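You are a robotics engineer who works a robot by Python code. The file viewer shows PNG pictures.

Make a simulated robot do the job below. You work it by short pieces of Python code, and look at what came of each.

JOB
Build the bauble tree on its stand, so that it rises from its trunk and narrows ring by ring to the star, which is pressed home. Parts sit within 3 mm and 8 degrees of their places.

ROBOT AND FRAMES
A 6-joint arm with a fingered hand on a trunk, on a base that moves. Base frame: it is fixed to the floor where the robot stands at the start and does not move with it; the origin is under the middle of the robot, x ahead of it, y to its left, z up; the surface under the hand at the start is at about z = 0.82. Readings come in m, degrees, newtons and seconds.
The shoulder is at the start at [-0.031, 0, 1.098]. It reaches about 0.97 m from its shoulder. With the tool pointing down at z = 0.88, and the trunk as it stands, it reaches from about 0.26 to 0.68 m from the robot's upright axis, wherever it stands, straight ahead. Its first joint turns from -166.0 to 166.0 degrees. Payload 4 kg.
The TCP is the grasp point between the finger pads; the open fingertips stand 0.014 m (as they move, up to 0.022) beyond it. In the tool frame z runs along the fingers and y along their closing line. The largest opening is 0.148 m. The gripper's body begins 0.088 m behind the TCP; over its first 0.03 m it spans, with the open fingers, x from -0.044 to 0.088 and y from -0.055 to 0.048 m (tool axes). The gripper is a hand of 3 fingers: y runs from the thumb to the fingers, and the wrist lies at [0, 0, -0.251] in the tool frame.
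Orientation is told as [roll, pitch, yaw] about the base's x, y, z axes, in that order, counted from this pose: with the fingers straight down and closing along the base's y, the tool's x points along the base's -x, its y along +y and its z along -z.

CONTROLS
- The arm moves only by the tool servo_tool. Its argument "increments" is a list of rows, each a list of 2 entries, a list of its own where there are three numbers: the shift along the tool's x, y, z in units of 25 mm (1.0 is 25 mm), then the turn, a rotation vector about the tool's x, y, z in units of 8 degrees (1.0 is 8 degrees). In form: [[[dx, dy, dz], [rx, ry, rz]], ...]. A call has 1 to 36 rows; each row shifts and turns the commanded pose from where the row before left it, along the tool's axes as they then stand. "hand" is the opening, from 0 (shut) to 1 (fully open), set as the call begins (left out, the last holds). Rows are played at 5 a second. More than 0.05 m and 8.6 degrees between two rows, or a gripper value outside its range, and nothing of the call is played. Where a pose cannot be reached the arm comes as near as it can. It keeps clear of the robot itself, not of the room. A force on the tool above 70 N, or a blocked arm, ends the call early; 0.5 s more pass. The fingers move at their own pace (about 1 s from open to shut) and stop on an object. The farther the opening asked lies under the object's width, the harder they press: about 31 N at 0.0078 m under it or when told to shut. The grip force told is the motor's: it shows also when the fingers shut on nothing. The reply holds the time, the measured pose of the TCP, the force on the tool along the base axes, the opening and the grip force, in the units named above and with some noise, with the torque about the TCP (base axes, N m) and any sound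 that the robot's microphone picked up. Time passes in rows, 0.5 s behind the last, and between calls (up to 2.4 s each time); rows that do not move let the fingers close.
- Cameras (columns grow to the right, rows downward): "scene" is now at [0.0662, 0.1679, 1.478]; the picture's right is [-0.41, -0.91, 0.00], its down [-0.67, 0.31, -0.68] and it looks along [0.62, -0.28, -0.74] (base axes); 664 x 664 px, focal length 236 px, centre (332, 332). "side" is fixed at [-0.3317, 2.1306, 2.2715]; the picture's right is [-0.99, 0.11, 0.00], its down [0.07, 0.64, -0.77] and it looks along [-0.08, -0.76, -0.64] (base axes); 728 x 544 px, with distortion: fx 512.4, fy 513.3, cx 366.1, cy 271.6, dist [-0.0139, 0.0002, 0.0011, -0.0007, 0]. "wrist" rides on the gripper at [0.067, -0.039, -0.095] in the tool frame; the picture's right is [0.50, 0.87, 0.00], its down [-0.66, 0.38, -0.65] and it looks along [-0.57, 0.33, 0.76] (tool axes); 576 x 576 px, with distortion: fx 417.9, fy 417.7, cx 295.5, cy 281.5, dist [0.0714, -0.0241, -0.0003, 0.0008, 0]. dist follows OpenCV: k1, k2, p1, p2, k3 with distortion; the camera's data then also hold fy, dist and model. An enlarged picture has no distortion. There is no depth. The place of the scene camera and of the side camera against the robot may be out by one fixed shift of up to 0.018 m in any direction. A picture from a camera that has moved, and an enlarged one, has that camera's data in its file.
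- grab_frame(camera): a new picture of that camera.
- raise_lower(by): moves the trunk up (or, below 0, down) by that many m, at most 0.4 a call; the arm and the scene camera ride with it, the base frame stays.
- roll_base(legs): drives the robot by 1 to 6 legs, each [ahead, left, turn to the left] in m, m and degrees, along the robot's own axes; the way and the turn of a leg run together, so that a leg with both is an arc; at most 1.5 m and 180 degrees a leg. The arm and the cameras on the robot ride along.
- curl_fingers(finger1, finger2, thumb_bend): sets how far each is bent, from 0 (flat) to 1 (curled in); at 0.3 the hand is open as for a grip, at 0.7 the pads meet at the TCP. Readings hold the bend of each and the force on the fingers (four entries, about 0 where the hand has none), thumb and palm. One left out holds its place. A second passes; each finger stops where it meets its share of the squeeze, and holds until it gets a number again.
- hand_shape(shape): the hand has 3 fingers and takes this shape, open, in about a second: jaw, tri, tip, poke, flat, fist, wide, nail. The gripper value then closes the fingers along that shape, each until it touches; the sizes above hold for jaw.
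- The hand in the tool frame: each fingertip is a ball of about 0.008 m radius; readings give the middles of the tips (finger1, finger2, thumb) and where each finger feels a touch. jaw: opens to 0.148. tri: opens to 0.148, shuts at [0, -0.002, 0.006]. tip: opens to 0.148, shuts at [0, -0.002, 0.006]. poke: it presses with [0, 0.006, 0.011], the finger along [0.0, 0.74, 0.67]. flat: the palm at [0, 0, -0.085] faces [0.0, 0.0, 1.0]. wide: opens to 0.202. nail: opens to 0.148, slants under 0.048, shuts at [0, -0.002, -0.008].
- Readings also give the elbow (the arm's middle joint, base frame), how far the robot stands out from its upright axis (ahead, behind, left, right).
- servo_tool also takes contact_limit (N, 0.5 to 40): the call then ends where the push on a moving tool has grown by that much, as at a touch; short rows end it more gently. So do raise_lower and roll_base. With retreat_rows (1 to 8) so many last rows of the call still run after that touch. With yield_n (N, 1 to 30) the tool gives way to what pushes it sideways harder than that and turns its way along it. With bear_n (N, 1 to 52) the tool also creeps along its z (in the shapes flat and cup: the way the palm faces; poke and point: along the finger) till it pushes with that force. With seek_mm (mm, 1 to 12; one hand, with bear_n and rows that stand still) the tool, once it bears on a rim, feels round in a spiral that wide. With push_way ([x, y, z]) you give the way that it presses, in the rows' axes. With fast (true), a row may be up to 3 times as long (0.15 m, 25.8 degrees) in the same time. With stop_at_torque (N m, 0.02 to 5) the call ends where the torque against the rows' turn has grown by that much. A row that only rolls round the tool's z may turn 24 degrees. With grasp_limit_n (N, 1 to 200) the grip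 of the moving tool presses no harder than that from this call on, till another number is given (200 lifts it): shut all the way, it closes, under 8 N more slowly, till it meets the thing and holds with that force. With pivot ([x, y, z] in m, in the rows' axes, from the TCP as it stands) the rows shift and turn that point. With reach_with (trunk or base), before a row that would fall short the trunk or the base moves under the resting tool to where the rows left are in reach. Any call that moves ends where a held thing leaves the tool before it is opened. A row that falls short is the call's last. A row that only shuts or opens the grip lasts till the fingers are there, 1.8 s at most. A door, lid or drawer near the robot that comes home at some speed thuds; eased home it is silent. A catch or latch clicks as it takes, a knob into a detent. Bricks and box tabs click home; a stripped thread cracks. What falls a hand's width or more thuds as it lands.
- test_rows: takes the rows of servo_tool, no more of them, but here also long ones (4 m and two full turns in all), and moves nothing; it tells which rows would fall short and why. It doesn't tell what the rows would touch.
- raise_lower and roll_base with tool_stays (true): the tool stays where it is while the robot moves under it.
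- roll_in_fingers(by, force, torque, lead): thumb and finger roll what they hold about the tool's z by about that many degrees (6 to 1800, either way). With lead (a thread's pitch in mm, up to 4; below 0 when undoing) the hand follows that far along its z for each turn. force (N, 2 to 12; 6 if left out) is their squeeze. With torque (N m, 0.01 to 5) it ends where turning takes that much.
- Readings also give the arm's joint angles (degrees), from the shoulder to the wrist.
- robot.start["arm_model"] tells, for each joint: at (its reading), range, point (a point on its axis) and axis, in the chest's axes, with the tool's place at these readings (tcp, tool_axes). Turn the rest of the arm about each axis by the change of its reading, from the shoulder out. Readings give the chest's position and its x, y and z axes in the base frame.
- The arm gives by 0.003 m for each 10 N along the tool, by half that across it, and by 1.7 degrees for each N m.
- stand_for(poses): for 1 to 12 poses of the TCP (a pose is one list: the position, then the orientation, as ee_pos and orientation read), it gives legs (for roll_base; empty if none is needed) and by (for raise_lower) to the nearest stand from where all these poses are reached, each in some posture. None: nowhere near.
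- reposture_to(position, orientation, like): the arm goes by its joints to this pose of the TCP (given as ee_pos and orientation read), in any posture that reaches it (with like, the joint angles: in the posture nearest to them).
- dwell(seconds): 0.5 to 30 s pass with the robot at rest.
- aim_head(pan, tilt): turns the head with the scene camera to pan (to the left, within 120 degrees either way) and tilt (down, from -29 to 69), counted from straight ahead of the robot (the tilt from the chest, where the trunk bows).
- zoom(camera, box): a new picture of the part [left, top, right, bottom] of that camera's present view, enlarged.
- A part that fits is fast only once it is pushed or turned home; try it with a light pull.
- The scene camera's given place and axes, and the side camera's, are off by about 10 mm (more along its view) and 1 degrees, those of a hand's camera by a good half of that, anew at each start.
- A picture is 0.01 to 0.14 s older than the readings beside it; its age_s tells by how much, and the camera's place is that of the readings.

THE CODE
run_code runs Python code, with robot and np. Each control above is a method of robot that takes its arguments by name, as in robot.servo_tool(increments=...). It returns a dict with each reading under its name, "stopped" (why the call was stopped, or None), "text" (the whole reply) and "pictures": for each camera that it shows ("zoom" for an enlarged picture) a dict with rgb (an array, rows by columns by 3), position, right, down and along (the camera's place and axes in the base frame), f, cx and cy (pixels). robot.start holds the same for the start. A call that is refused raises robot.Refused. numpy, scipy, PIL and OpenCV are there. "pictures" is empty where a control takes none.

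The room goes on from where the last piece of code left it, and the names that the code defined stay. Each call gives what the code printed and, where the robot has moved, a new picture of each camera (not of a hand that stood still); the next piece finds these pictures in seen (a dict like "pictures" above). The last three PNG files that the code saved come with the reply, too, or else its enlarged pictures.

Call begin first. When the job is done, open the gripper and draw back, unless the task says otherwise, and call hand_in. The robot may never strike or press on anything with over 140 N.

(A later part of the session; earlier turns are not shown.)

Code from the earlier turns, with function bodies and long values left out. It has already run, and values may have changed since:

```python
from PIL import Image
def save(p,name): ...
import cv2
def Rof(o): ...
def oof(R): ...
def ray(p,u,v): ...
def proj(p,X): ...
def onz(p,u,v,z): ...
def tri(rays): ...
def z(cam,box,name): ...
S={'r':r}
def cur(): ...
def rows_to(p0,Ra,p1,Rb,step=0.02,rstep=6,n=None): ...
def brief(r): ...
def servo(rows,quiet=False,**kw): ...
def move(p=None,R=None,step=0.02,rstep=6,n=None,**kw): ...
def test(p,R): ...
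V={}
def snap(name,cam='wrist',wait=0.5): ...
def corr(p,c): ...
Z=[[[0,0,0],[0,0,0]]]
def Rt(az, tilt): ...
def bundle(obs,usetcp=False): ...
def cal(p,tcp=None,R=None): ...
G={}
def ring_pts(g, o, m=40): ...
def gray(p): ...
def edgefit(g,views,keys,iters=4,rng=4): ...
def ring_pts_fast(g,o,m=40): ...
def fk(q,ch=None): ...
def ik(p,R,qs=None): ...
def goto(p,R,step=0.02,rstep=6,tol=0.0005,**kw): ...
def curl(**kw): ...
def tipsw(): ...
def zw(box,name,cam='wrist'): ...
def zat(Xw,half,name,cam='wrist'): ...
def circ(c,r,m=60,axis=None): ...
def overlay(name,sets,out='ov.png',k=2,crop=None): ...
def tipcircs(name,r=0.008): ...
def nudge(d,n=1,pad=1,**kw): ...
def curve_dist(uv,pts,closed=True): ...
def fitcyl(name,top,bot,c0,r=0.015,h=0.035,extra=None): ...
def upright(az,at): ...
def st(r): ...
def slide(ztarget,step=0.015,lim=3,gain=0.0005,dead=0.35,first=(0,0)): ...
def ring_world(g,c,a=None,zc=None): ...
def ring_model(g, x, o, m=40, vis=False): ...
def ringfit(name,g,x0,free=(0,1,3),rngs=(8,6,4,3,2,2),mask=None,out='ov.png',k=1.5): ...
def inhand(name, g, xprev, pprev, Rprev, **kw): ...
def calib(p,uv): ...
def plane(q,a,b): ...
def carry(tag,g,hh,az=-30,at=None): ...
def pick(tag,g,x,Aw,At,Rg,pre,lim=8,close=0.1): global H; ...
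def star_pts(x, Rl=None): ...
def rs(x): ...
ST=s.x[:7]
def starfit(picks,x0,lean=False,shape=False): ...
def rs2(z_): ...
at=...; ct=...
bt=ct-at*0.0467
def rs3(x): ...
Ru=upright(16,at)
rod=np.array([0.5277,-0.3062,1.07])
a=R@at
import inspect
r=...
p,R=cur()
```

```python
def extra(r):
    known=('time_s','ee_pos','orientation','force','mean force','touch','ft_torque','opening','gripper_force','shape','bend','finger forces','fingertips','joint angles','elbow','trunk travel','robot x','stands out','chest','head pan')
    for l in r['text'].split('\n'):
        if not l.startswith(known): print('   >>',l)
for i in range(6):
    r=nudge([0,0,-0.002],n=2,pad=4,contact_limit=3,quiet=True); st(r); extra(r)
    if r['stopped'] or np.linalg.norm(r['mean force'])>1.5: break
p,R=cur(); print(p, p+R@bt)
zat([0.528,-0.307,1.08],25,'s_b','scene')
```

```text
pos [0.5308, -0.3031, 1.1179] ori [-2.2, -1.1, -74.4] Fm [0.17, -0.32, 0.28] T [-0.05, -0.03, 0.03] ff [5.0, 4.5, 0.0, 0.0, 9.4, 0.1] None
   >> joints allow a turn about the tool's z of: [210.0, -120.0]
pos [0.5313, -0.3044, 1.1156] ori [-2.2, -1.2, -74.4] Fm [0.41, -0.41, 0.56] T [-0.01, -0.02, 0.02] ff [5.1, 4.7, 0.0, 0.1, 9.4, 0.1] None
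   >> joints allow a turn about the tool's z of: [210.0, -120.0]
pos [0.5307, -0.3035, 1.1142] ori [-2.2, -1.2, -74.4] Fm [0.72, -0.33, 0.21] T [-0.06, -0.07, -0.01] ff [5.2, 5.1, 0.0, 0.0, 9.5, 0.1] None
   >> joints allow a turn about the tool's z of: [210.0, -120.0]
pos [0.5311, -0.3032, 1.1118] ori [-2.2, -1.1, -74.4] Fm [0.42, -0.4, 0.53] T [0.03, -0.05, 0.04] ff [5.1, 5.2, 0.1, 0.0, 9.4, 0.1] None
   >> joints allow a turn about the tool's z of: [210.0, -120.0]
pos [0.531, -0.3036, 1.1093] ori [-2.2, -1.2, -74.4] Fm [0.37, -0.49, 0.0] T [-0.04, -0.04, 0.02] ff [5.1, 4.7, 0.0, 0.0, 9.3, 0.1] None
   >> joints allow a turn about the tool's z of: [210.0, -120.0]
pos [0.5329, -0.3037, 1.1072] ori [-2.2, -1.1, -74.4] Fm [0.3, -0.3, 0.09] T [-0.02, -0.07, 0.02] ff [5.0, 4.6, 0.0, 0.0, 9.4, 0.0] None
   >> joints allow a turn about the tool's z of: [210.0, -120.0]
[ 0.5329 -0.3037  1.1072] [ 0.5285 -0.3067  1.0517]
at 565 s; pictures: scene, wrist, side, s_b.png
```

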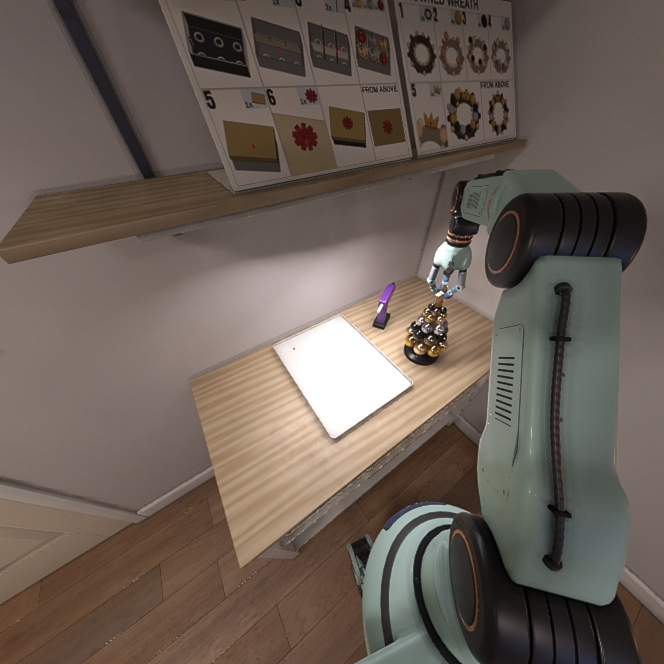

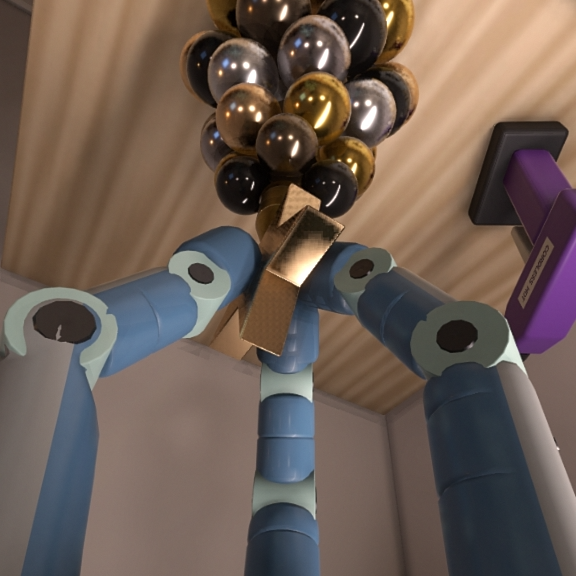

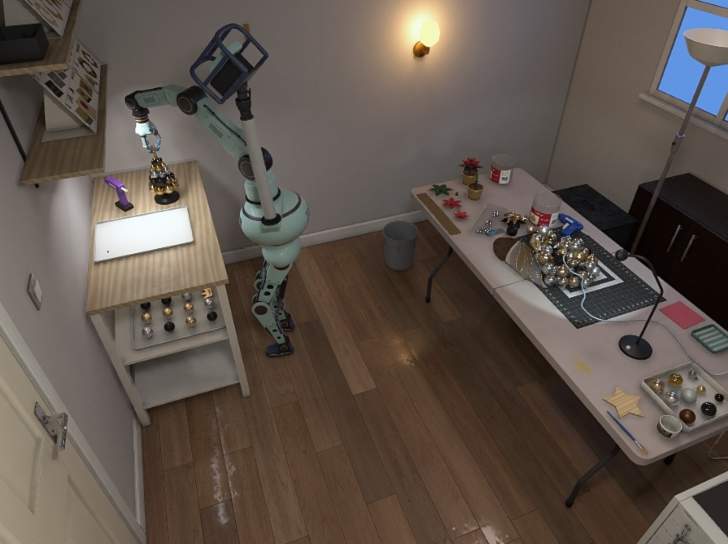

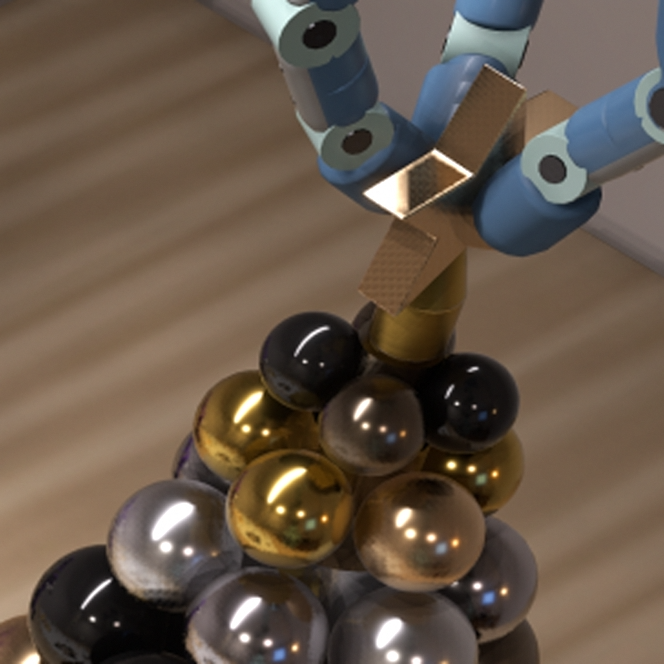

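```python
zat([0.528,-0.307,1.065],12,'s_c','scene')
zw([220,140,380,300],'s_d')
zat([0.528,-0.307,1.07],22,'s_e','side')
```

```text
at 565 s; pictures: s_c.png, s_d.png, s_e.png
```

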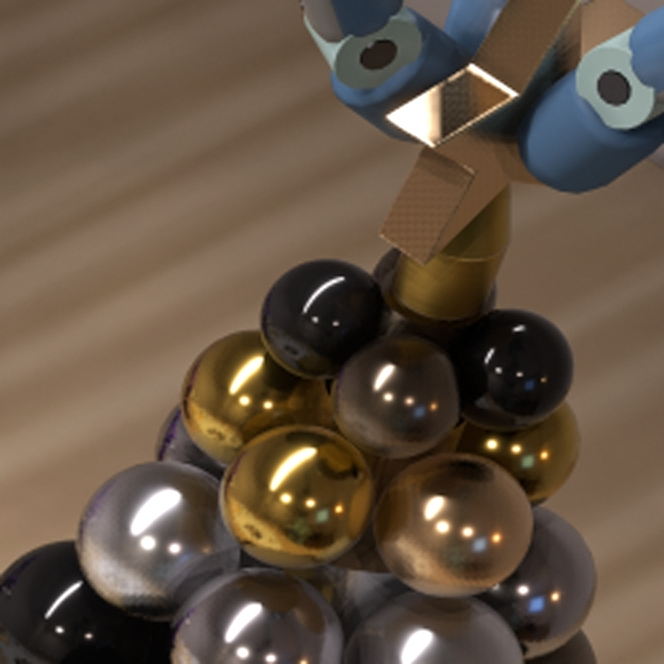

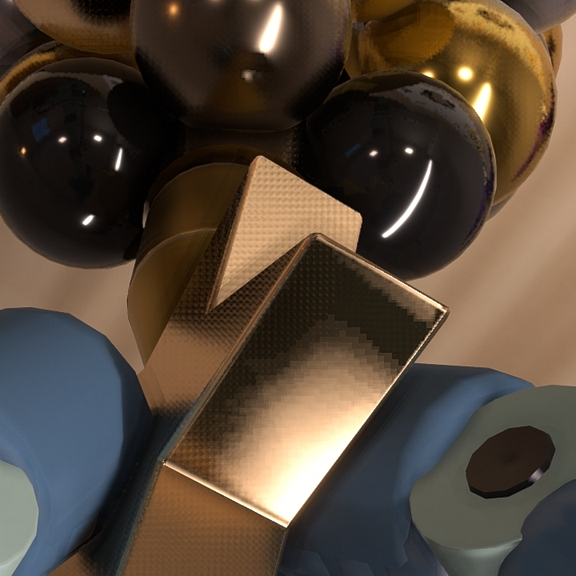

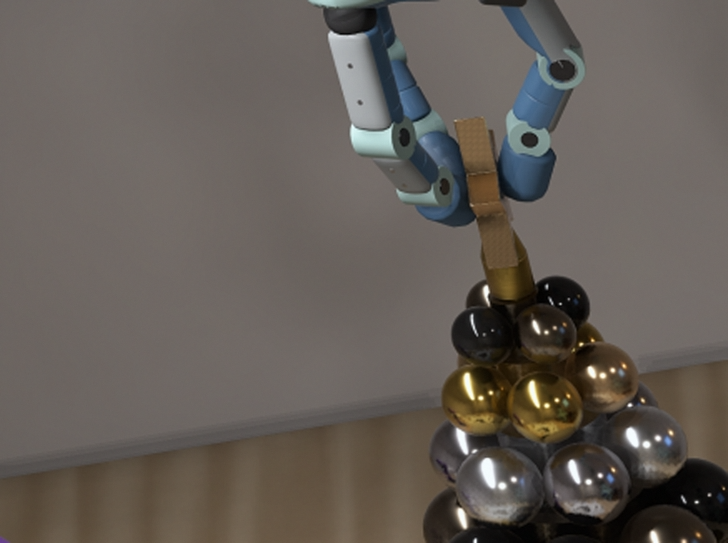

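```python
print(ST)
zw([190,170,390,370],'s_f')
p,R=cur()
c=p+R@ct; print(c)
x=np.r_[c,np.radians(16),ST[4:]]
P=star_pts(x,np.eye(3))
uv=proj(cal(V['s_f']),P)
im=cv2.resize(V['s_f']['rgb'].astype(np.uint8),None,fx=2,fy=2,interpolation=cv2.INTER_CUBIC)
for k,q in enumerate(uv):
    q2=tuple(np.round(q*2).astype(int)); cv2.circle(im,q2,3,(0,255,0),-1); cv2.putText(im,str(k),q2,0,0.6,(0,255,255),1)
Image.fromarray(im).save('ov.png'); print(np.round(uv))
```

```text
[0.6997 0.1576 0.8686 0.2823 0.0321 0.0139 0.0118]
[ 0.5283 -0.3068  1.0984]
[[141. 504.]
 [210. 293.]
 [328. 115.]
 [249. 167.]
 [288.  28.]
 [203. 203.]
 [150. 249.]
 [142. 329.]
 [ 61. 503.]
 [140. 395.]
 [260. 552.]
 [316. 342.]
 [442. 175.]
 [346. 216.]
 [376.  76.]
 [291. 246.]
 [228. 286.]
 [232. 369.]
 [153. 540.]
 [239. 438.]]
at 565 s; pictures: s_f.png, ov.png
```

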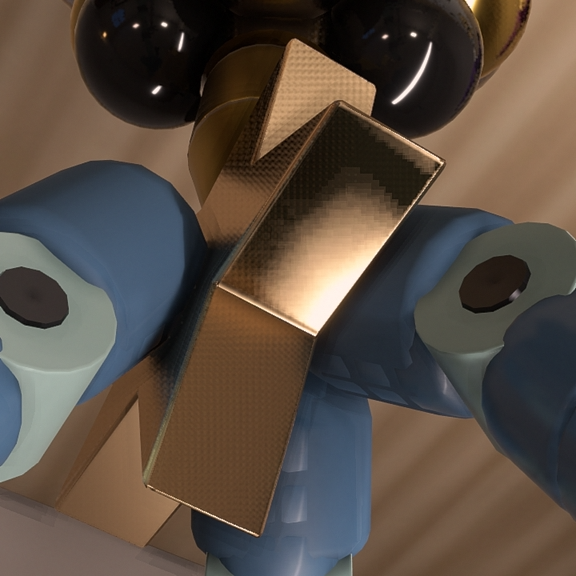

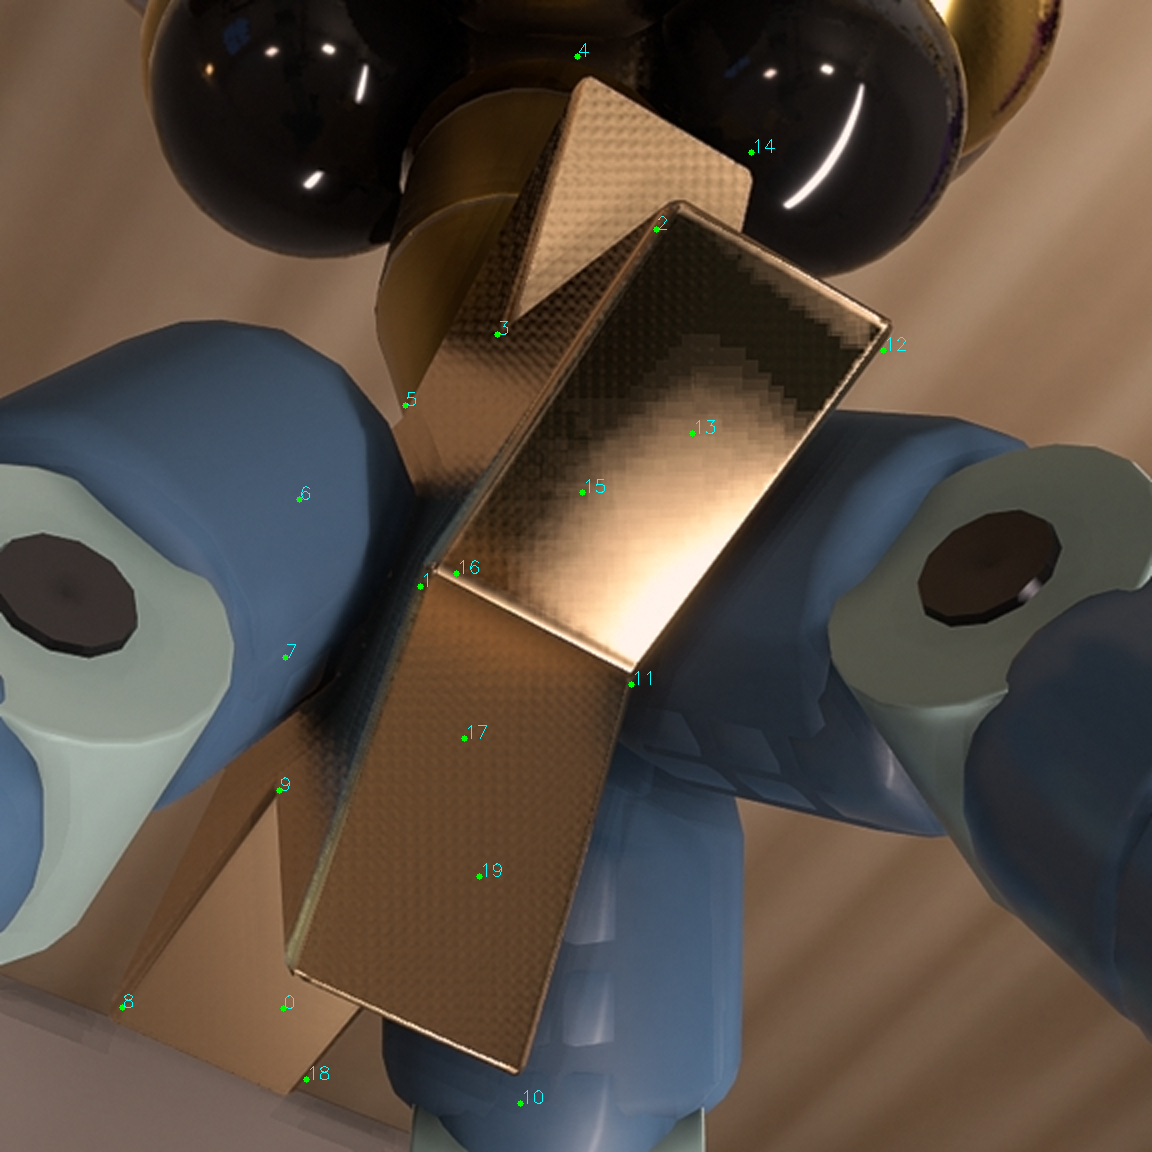

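```python
picks={'s_f':{0:(145,486),10:(260,537),1:(217,284),11:(316,335),2:(338,100),12:(445,162),4:(292,38),14:(376,87),3:(254,163),8:(56,508),18:(144,548),9:(138,395)}}
y,ct2,at2=starfit(picks,np.r_[c,np.radians(16)],lean=True)
p,R=cur(); a=R@at2; print('axis',a,'bottom',y[:3]-a*0.0467)
snap('s_g')
```

```text
centre [ 0.5284 -0.3069  1.0983] az 14.9 lean [-2.935  -2.4439] shape [0.0321 0.0139 0.0118] rms 1.54 sd [0.0001 0.0001 0.0001 0.0017 0.0018 0.0019]
in tool centre [-0.0017 -0.0048  0.0091] axis [ 0.0416 -0.0656 -0.997 ] tilt -3.8
axis [-0.0426  0.0512  0.9978] bottom [ 0.5304 -0.3092  1.0517]
at 565 s; pictures: scene, wrist, side, s_g.png
```

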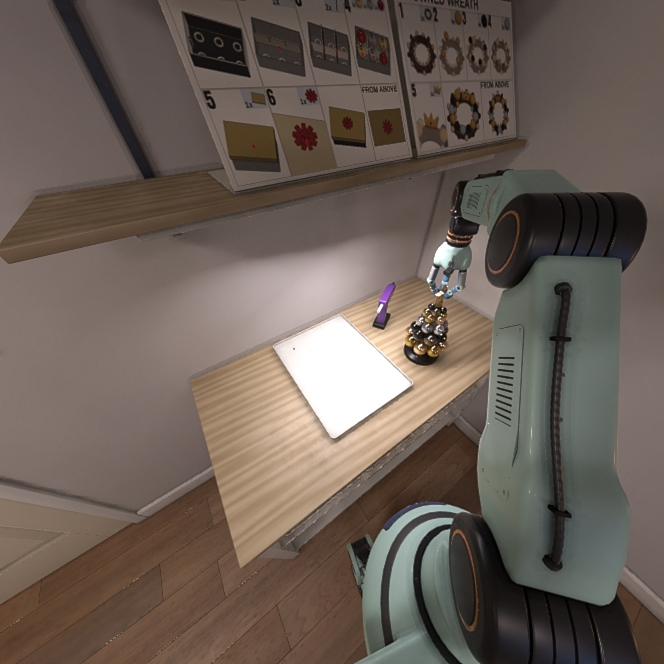

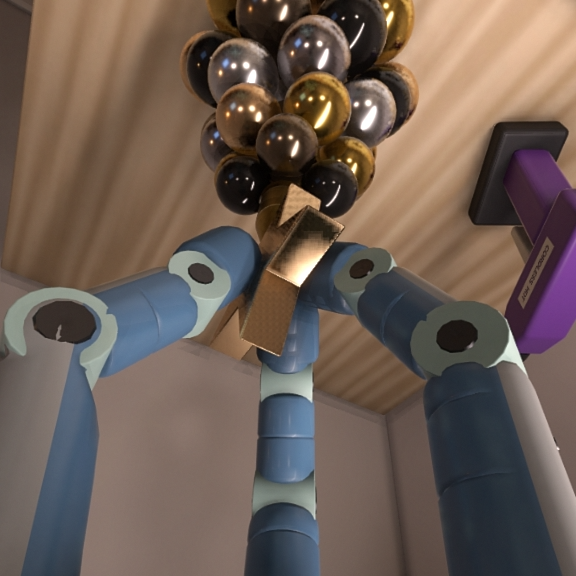

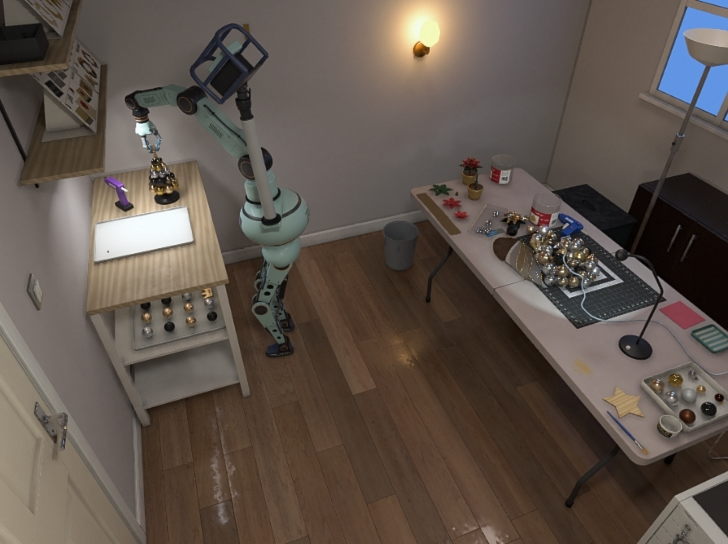

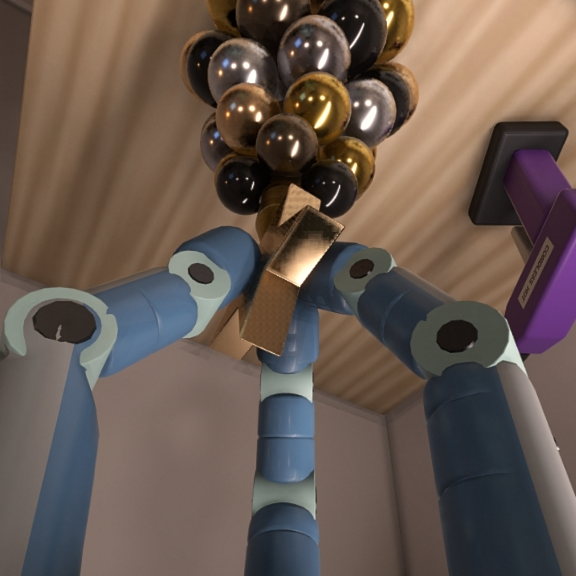

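```python
print(G['r4'])
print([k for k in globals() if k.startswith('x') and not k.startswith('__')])
for k in ('x4','x5','x6','xr4'):
    if k in globals(): print(k, globals()[k])
zw([190,60,390,260],'s_h')
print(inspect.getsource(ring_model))
```

```text
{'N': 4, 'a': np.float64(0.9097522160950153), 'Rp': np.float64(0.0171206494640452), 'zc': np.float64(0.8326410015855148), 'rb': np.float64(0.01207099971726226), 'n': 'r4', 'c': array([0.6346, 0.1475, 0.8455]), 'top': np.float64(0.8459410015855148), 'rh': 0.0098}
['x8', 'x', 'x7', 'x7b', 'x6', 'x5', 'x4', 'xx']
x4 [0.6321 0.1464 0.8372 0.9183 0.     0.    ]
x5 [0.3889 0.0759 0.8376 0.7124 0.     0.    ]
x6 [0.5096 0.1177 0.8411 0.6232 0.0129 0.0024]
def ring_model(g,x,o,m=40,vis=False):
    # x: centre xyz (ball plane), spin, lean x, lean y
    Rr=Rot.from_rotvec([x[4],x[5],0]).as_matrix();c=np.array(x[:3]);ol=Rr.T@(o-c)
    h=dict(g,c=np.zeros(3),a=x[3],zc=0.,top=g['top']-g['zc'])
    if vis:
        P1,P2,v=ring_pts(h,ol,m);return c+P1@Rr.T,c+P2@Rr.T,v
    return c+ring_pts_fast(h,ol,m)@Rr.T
at 565 s; pictures: s_h.png
```

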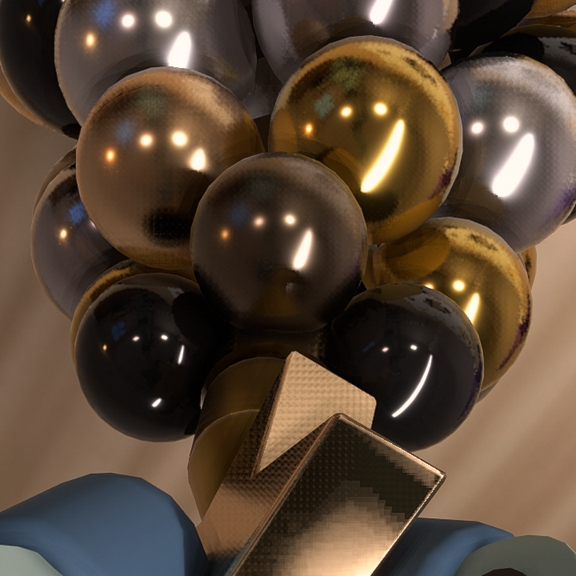

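```python
q=cal(V['s_h'])
def ray(q,u,v):
    d=q['right']*(u-q['cx'])/q['f']+q['down']*(v-q['cy'])/q['f']+q['along']; return d/np.linalg.norm(d)
for (u,v,rr) in [(278,241,88),(158,357,83),(400,367,83)]:
    X=onz(q,(u,v),1.0405) if True else None
    print(X)
c0=np.array([0.530,-0.309,1.040])
best=None
Xf=onz(q,(278,241),1.0405); sp=np.arctan2(Xf[1]-c0[1],Xf[0]-c0[0]); print(np.degrees(sp))
xr=ringfit('s_h',G['r4'],np.r_[c0,sp,0,0],free=(0,1,2,3),rngs=(14,10,8,6,4,3,2),mask=lambda u:~((u[:,0]>190)&(u[:,0]<380)&(u[:,1]>335))&~((u[:,0]>330)&(u[:,0]<450)&(u[:,1]>420)))
print('hub top',xr[2]+G['r4']['top']-G['r4']['zc'])
```

```text
Traceback (most recent call last):
  File "code88", line 5, in <module>
    X=onz(q,(u,v),1.0405) if True else None
      ~~~^^^^^^^^^^^^^^^^
TypeError: onz() missing 1 required positional argument: 'z'
at 565 s; pictures: none, as the robot has not moved
```

```python
for (u,v,rr) in [(278,241,88),(158,357,83),(400,367,83)]:
    print(onz(q,u,v,1.0405))
c0=np.array([0.530,-0.309,1.040])
Xf=onz(q,278,241,1.0405); sp=np.arctan2(Xf[1]-c0[1],Xf[0]-c0[0]); print(np.degrees(sp))
xr=ringfit('s_h',G['r4'],np.r_[c0,sp,0,0],free=(0,1,2,3),rngs=(14,10,8,6,4,3,2),mask=lambda u:~((u[:,0]>190)&(u[:,0]<380)&(u[:,1]>335))&~((u[:,0]>330)&(u[:,0]<450)&(u[:,1]>420)))
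print('hub top',xr[2]+G['r4']['top']-G['r4']['zc'])
```

```text
Traceback (most recent call last):
  File "code89", line 2, in <module>
    print(onz(q,u,v,1.0405))
          ~~~^^^^^^^^^^^^^^
  File "code3", line 22, in onz
    o,d=ray(p,u,v); return o+d*(z-o[2])/d[2]
    ^^^
ValueError: too many values to unpack (expected 2)
at 565 s; pictures: none, as the robot has not moved
```

```python
def ray(p,u,v):
    if p.get('dist') is not None:
        K=np.array([[p['f'],0,p['cx']],[0,p.get('fy',p['f']),p['cy']],[0,0,1.]])
        xy=cv2.undistortPoints(np.array([[[u,v]]],float),K,np.array(p['dist'],float))[0,0]
    else: xy=((u-p['cx'])/p['f'],(v-p['cy'])/p['f'])
    d=np.array(p['right'])*xy[0]+np.array(p['down'])*xy[1]+np.array(p['along'])
    return np.array(p['position'],float),d/np.linalg.norm(d)
for (u,v,rr) in [(278,241,88),(158,357,83),(400,367,83)]:
    print(onz(q,u,v,1.0405))
c0=np.array([0.530,-0.309,1.040])
Xf=onz(q,278,241,1.0405); sp=np.arctan2(Xf[1]-c0[1],Xf[0]-c0[0]); print(np.degrees(sp))
xr=ringfit('s_h',G['r4'],np.r_[c0,sp,0,0],free=(0,1,2,3),rngs=(14,10,8,6,4,3,2),mask=lambda u:~((u[:,0]>190)&(u[:,0]<380)&(u[:,1]>335))&~((u[:,0]>330)&(u[:,0]<450)&(u[:,1]>420)))
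print('hub top',xr[2]+G['r4']['top']-G['r4']['zc'])
```

```text
[ 0.5161 -0.2939  1.0405]
[ 0.5165 -0.3191  1.0405]
[ 0.5416 -0.2942  1.0405]
132.54505619615176
centre [ 0.5284 -0.306   1.0424] spin 44.9 lean [0. 0.] n 65 med 0.53
hub top 1.0556526602255636
at 565 s; pictures: ov.png
```

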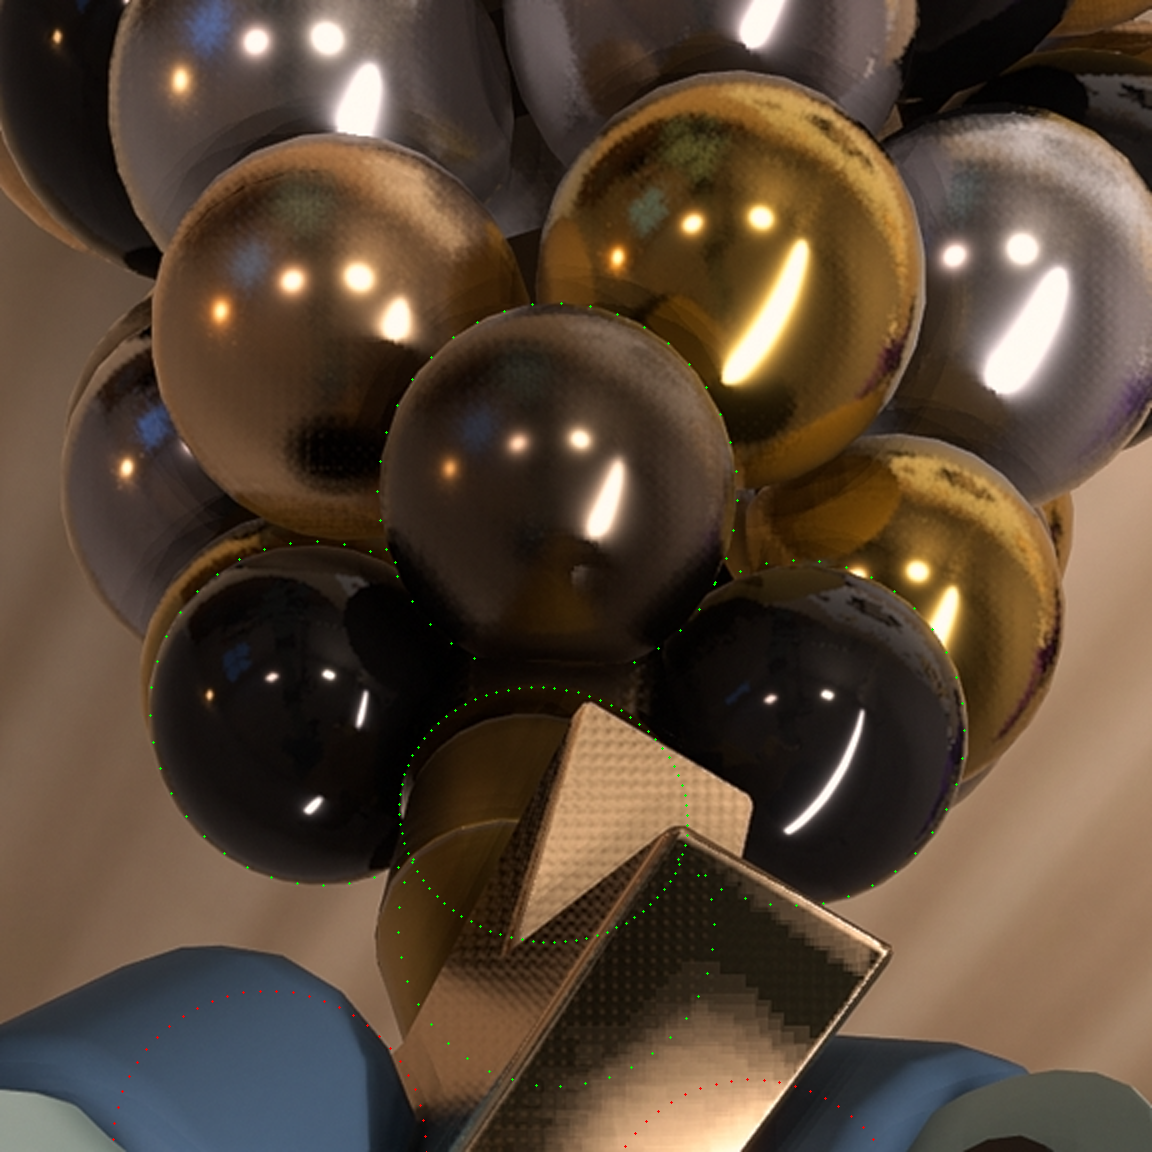

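```python
def extra(r):
    known=('time_s','ee_pos','orientation','force','mean force','touch','ft_torque','opening','gripper_force','shape','bend','finger forces','fingertips','joint','elbow','trunk travel','robot x','stands out','chest','head pan')
    for l in r['text'].split('\n'):
        if not l.startswith(known): print('   >>',l)
r=nudge([0.001,-0.0013,0],n=2,pad=5,contact_limit=3,quiet=True); st(r); extra(r)
for i in range(4):
    r=nudge([0,0,-0.001],n=1,pad=5,contact_limit=3,quiet=True); st(r); extra(r)
    if r['stopped'] or np.linalg.norm(r['mean force'])>1.5: break
zw([190,170,390,370],'s_i')
zat([0.528,-0.307,1.075],18,'s_j','scene')
zat([0.528,-0.307,1.07],22,'s_k','side')
```

```text
pos [0.5324, -0.3051, 1.1077] ori [-2.2, -1.1, -74.4] Fm [0.61, -0.39, 0.04] T [-0.04, -0.05, 0.01] ff [5.2, 4.5, 0.1, 0.0, 9.5, 0.0] None
pos [0.5318, -0.304, 1.1081] ori [-2.2, -1.1, -74.4] Fm [0.4, -0.37, 0.46] T [0.0, 0.01, -0.02] ff [5.2, 4.6, 0.1, 0.0, 9.3, 0.1] None
pos [0.5319, -0.3041, 1.1077] ori [-2.2, -1.1, -74.4] Fm [0.77, -0.69, 1.56] T [-0.04, 0.01, 0.03] ff [5.4, 4.8, 0.0, 0.0, 9.5, 0.0] None
at 570 s; pictures: scene, wrist, side, s_i.png, s_j.png, s_k.png
```

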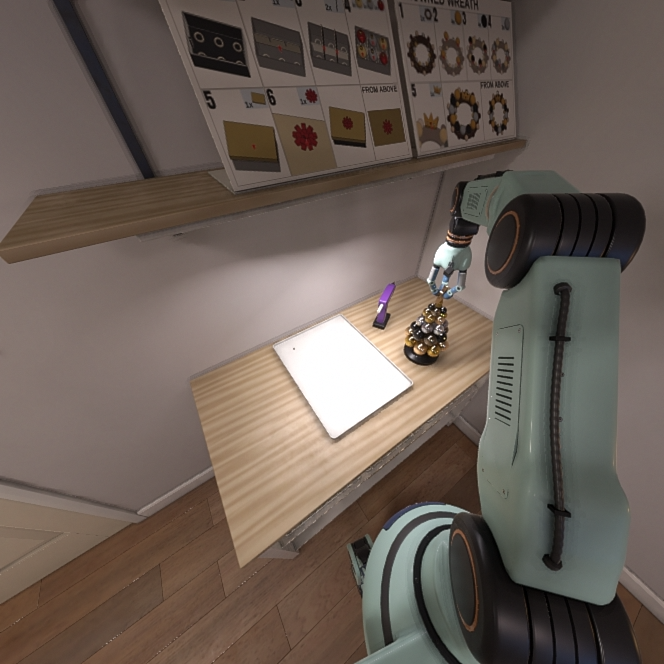

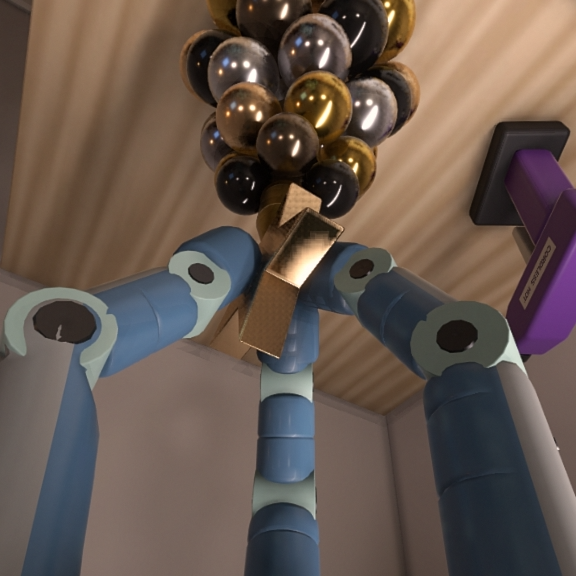

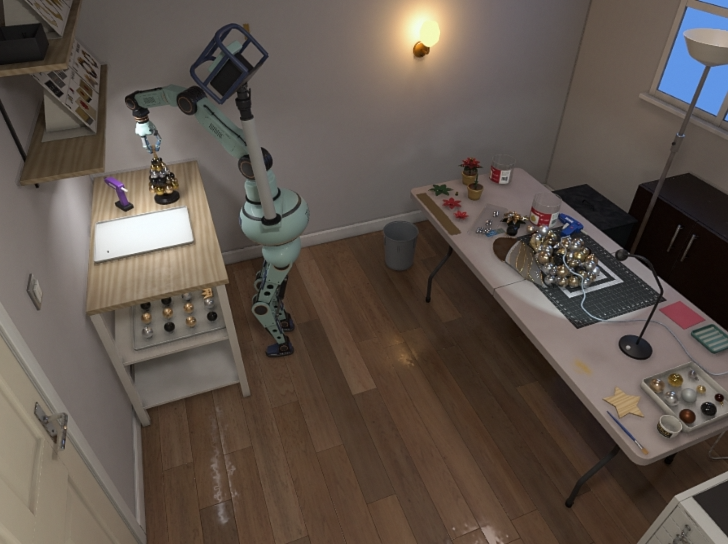

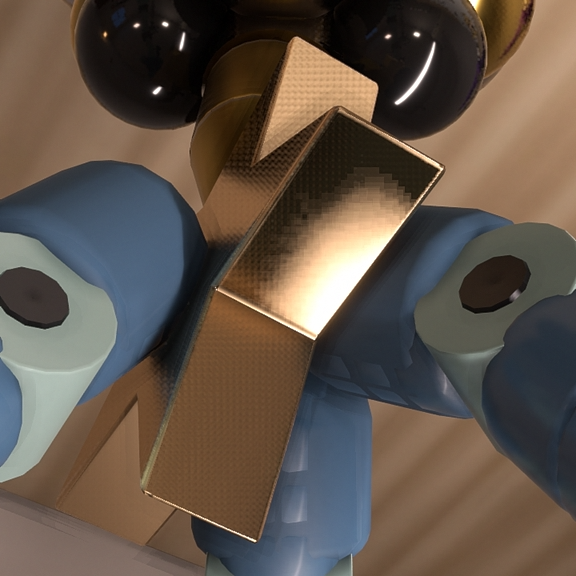

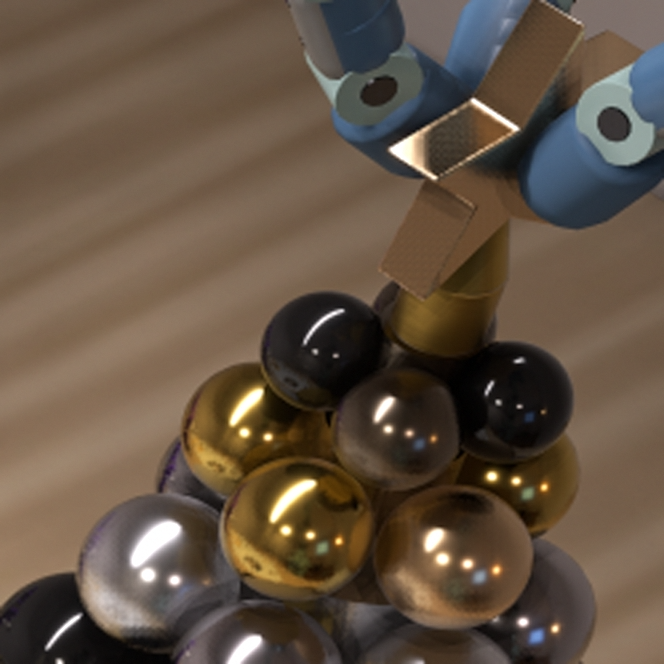

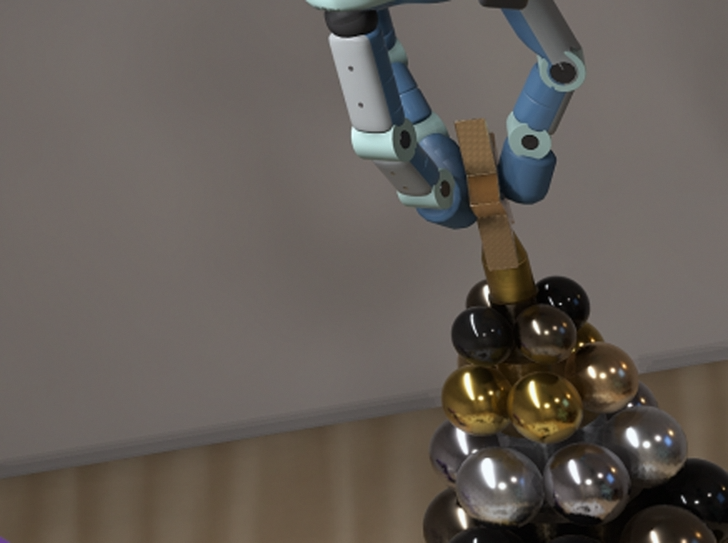

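```python
r=nudge([0.0007,-0.0007,0],n=2,pad=5,quiet=True); st(r); extra(r)
r=servo(Z*6,quiet=True,grasp_limit_n=14); st(r); extra(r); print(r['fingertips'])
r=servo(Z*6,quiet=True,grasp_limit_n=22); st(r); extra(r); print(r['fingertips'])
zw([190,170,390,370],'s_i')
zat([0.528,-0.307,1.075],18,'s_j','scene')
```

```text
pos [0.5319, -0.3041, 1.1077] ori [-2.2, -1.1, -74.4] Fm [0.44, -0.74, 1.81] T [-0.04, -0.02, 0.01] ff [5.5, 4.8, 0.0, 0.0, 9.4, 0.1] None
pos [0.5329, -0.3056, 1.1064] ori [-2.2, -1.1, -74.5] Fm [1.94, -0.2, 2.39] T [0.02, -0.04, -0.01] ff [11.6, 8.9, 0.1, 0.0, 17.0, 0.1] None
   >> heard: snap
[[0.0073, 0.0063, 0.0041], [-0.0077, 0.0051, 0.0039], [-0.0001, -0.0174, 0.0062]]
pos [0.5329, -0.3057, 1.106] ori [-2.0, -1.1, -74.4] Fm [2.96, -1.0, 2.85] T [0.05, -0.1, 0.01] ff [17.4, 13.0, 0.0, 0.0, 26.2, 0.0] None
[[0.0073, 0.0063, 0.0041], [-0.0073, 0.0061, 0.0036], [0.0001, -0.0158, 0.0053]]
at 574 s; pictures: scene, wrist, side, s_i.png, s_j.png
```

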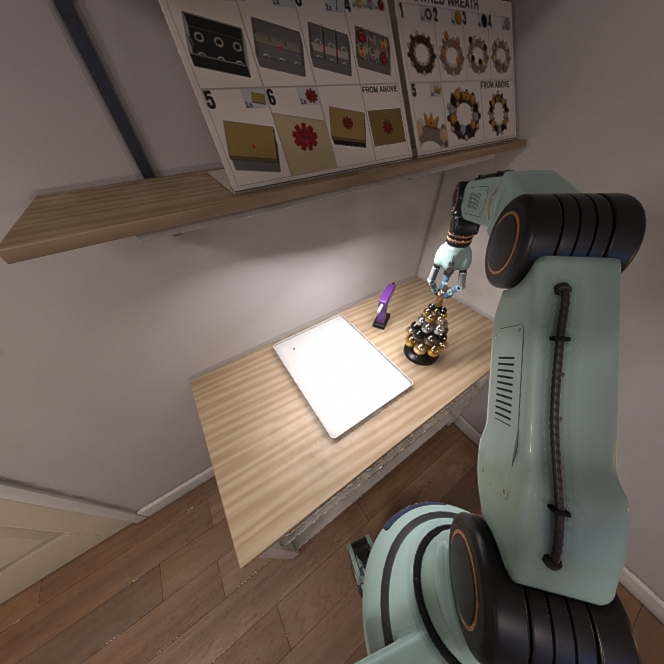

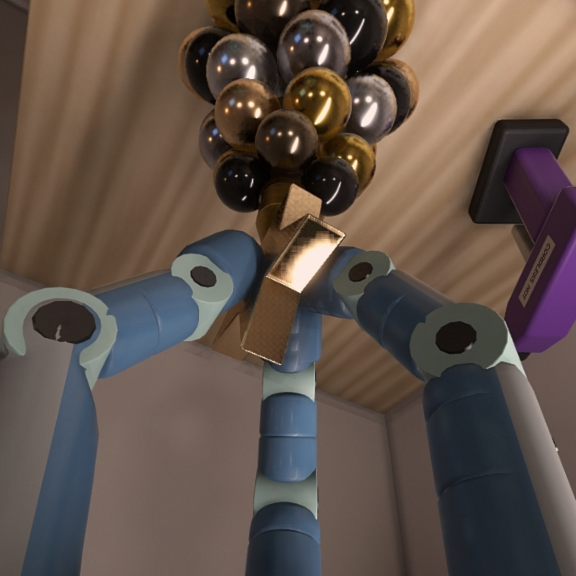

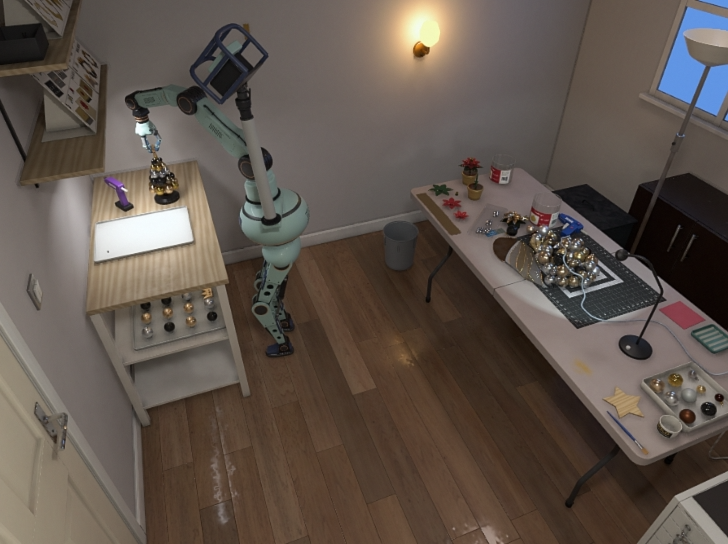

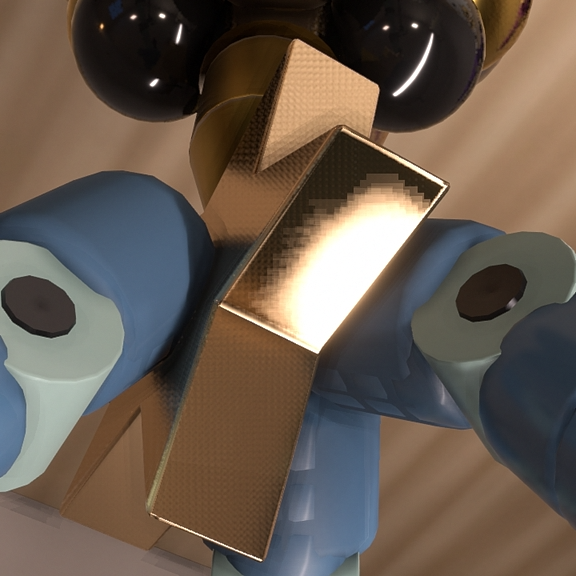

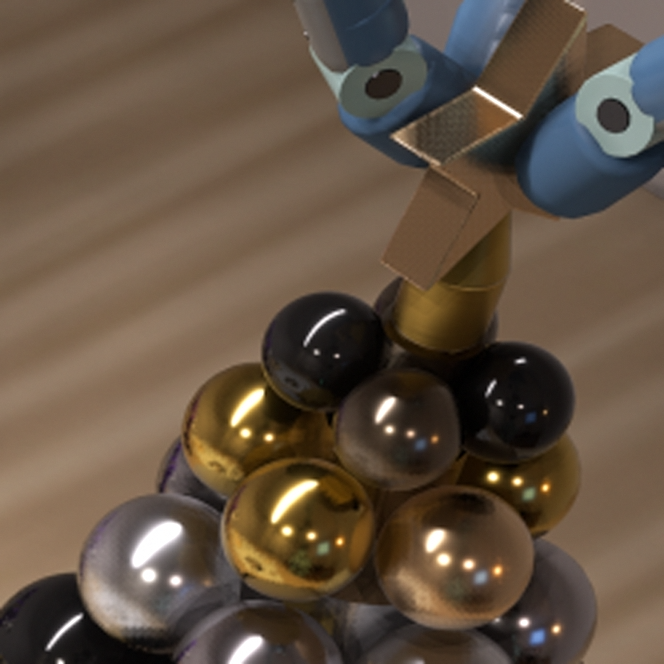

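```python
def relax(n=4,tol=0.6,g=0.0003):
    for i in range(n):
        F=np.array(S['r']['mean force'])
        if np.linalg.norm(F[:2])<tol: break
        d=np.clip(F[:2]*g,-0.001,0.001)
        r=nudge([d[0],d[1],0],n=1,pad=6,quiet=True); st(r); extra(r)
relax(6)
for i in range(5):
    r=nudge([0,0,-0.001],n=1,pad=6,quiet=True); st(r); extra(r)
    if np.linalg.norm(r['mean force'][:2])>1.2: relax(2,tol=0.9)
    if r['stopped'] or S['r']['mean force'][2]>11: break
zw([190,170,390,370],'s_i')
zat([0.528,-0.307,1.075],18,'s_j','scene')
```

```text
pos [0.5334, -0.306, 1.106] ori [-2.0, -1.1, -74.4] Fm [1.94, -1.01, 2.6] T [0.02, -0.08, 0.0] ff [16.7, 14.1, 0.0, 0.1, 27.8, 0.0] None
pos [0.5344, -0.3062, 1.1063] ori [-2.0, -1.1, -74.4] Fm [1.65, -1.11, 2.69] T [0.08, -0.04, 0.01] ff [16.0, 14.9, 0.1, 0.0, 28.1, 0.0] None
pos [0.5344, -0.3063, 1.1063] ori [-2.0, -1.1, -74.4] Fm [0.97, -0.54, 2.97] T [0.08, -0.08, 0.05] ff [15.5, 15.1, 0.0, 0.1, 28.5, 0.0] None
pos [0.5344, -0.3063, 1.1063] ori [-2.0, -1.1, -74.4] Fm [0.72, -0.5, 2.69] T [0.09, -0.05, 0.04] ff [15.5, 15.2, 0.0, 0.0, 28.5, 0.1] None
pos [0.5346, -0.3065, 1.1063] ori [-2.2, -1.0, -74.4] Fm [-1.17, 1.05, 2.66] T [0.05, -0.05, 0.01] ff [15.1, 14.9, 0.0, 0.0, 29.4, 0.0] None
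pos [0.5345, -0.3064, 1.1063] ori [-2.1, -1.0, -74.5] Fm [0.31, 0.0, 2.69] T [0.03, -0.07, 0.01] ff [15.4, 15.3, 0.0, 0.0, 28.8, 0.1] None
pos [0.5345, -0.3064, 1.1063] ori [-2.1, -1.1, -74.3] Fm [0.8, -0.32, 5.06] T [0.04, -0.05, 0.04] ff [15.5, 15.6, 0.0, 0.0, 28.9, 0.0] None
pos [0.5346, -0.3065, 1.1062] ori [-2.1, -1.1, -74.3] Fm [-0.75, 0.11, 6.57] T [0.06, -0.02, -0.02] ff [15.2, 15.2, 0.1, 0.1, 29.6, 0.1] None
pos [0.5345, -0.3064, 1.1061] ori [-2.1, -1.2, -74.3] Fm [0.81, -0.29, 8.88] T [0.07, -0.04, 0.04] ff [15.8, 15.8, 0.1, 0.0, 29.3, 0.0] None
pos [0.5347, -0.3064, 1.106] ori [-2.1, -1.2, -74.3] Fm [-0.99, 0.09, 10.91] T [0.03, -0.02, -0.01] ff [15.5, 15.6, 0.0, 0.0, 30.1, 0.0] None
pos [0.5348, -0.3064, 1.1059] ori [-2.1, -1.2, -74.3] Fm [-0.84, 0.31, 12.82] T [0.03, 0.0, -0.01] ff [15.7, 15.8, 0.0, 0.0, 30.5, 0.0] None
at 591 s; pictures: scene, wrist, side, s_i.png, s_j.png
```

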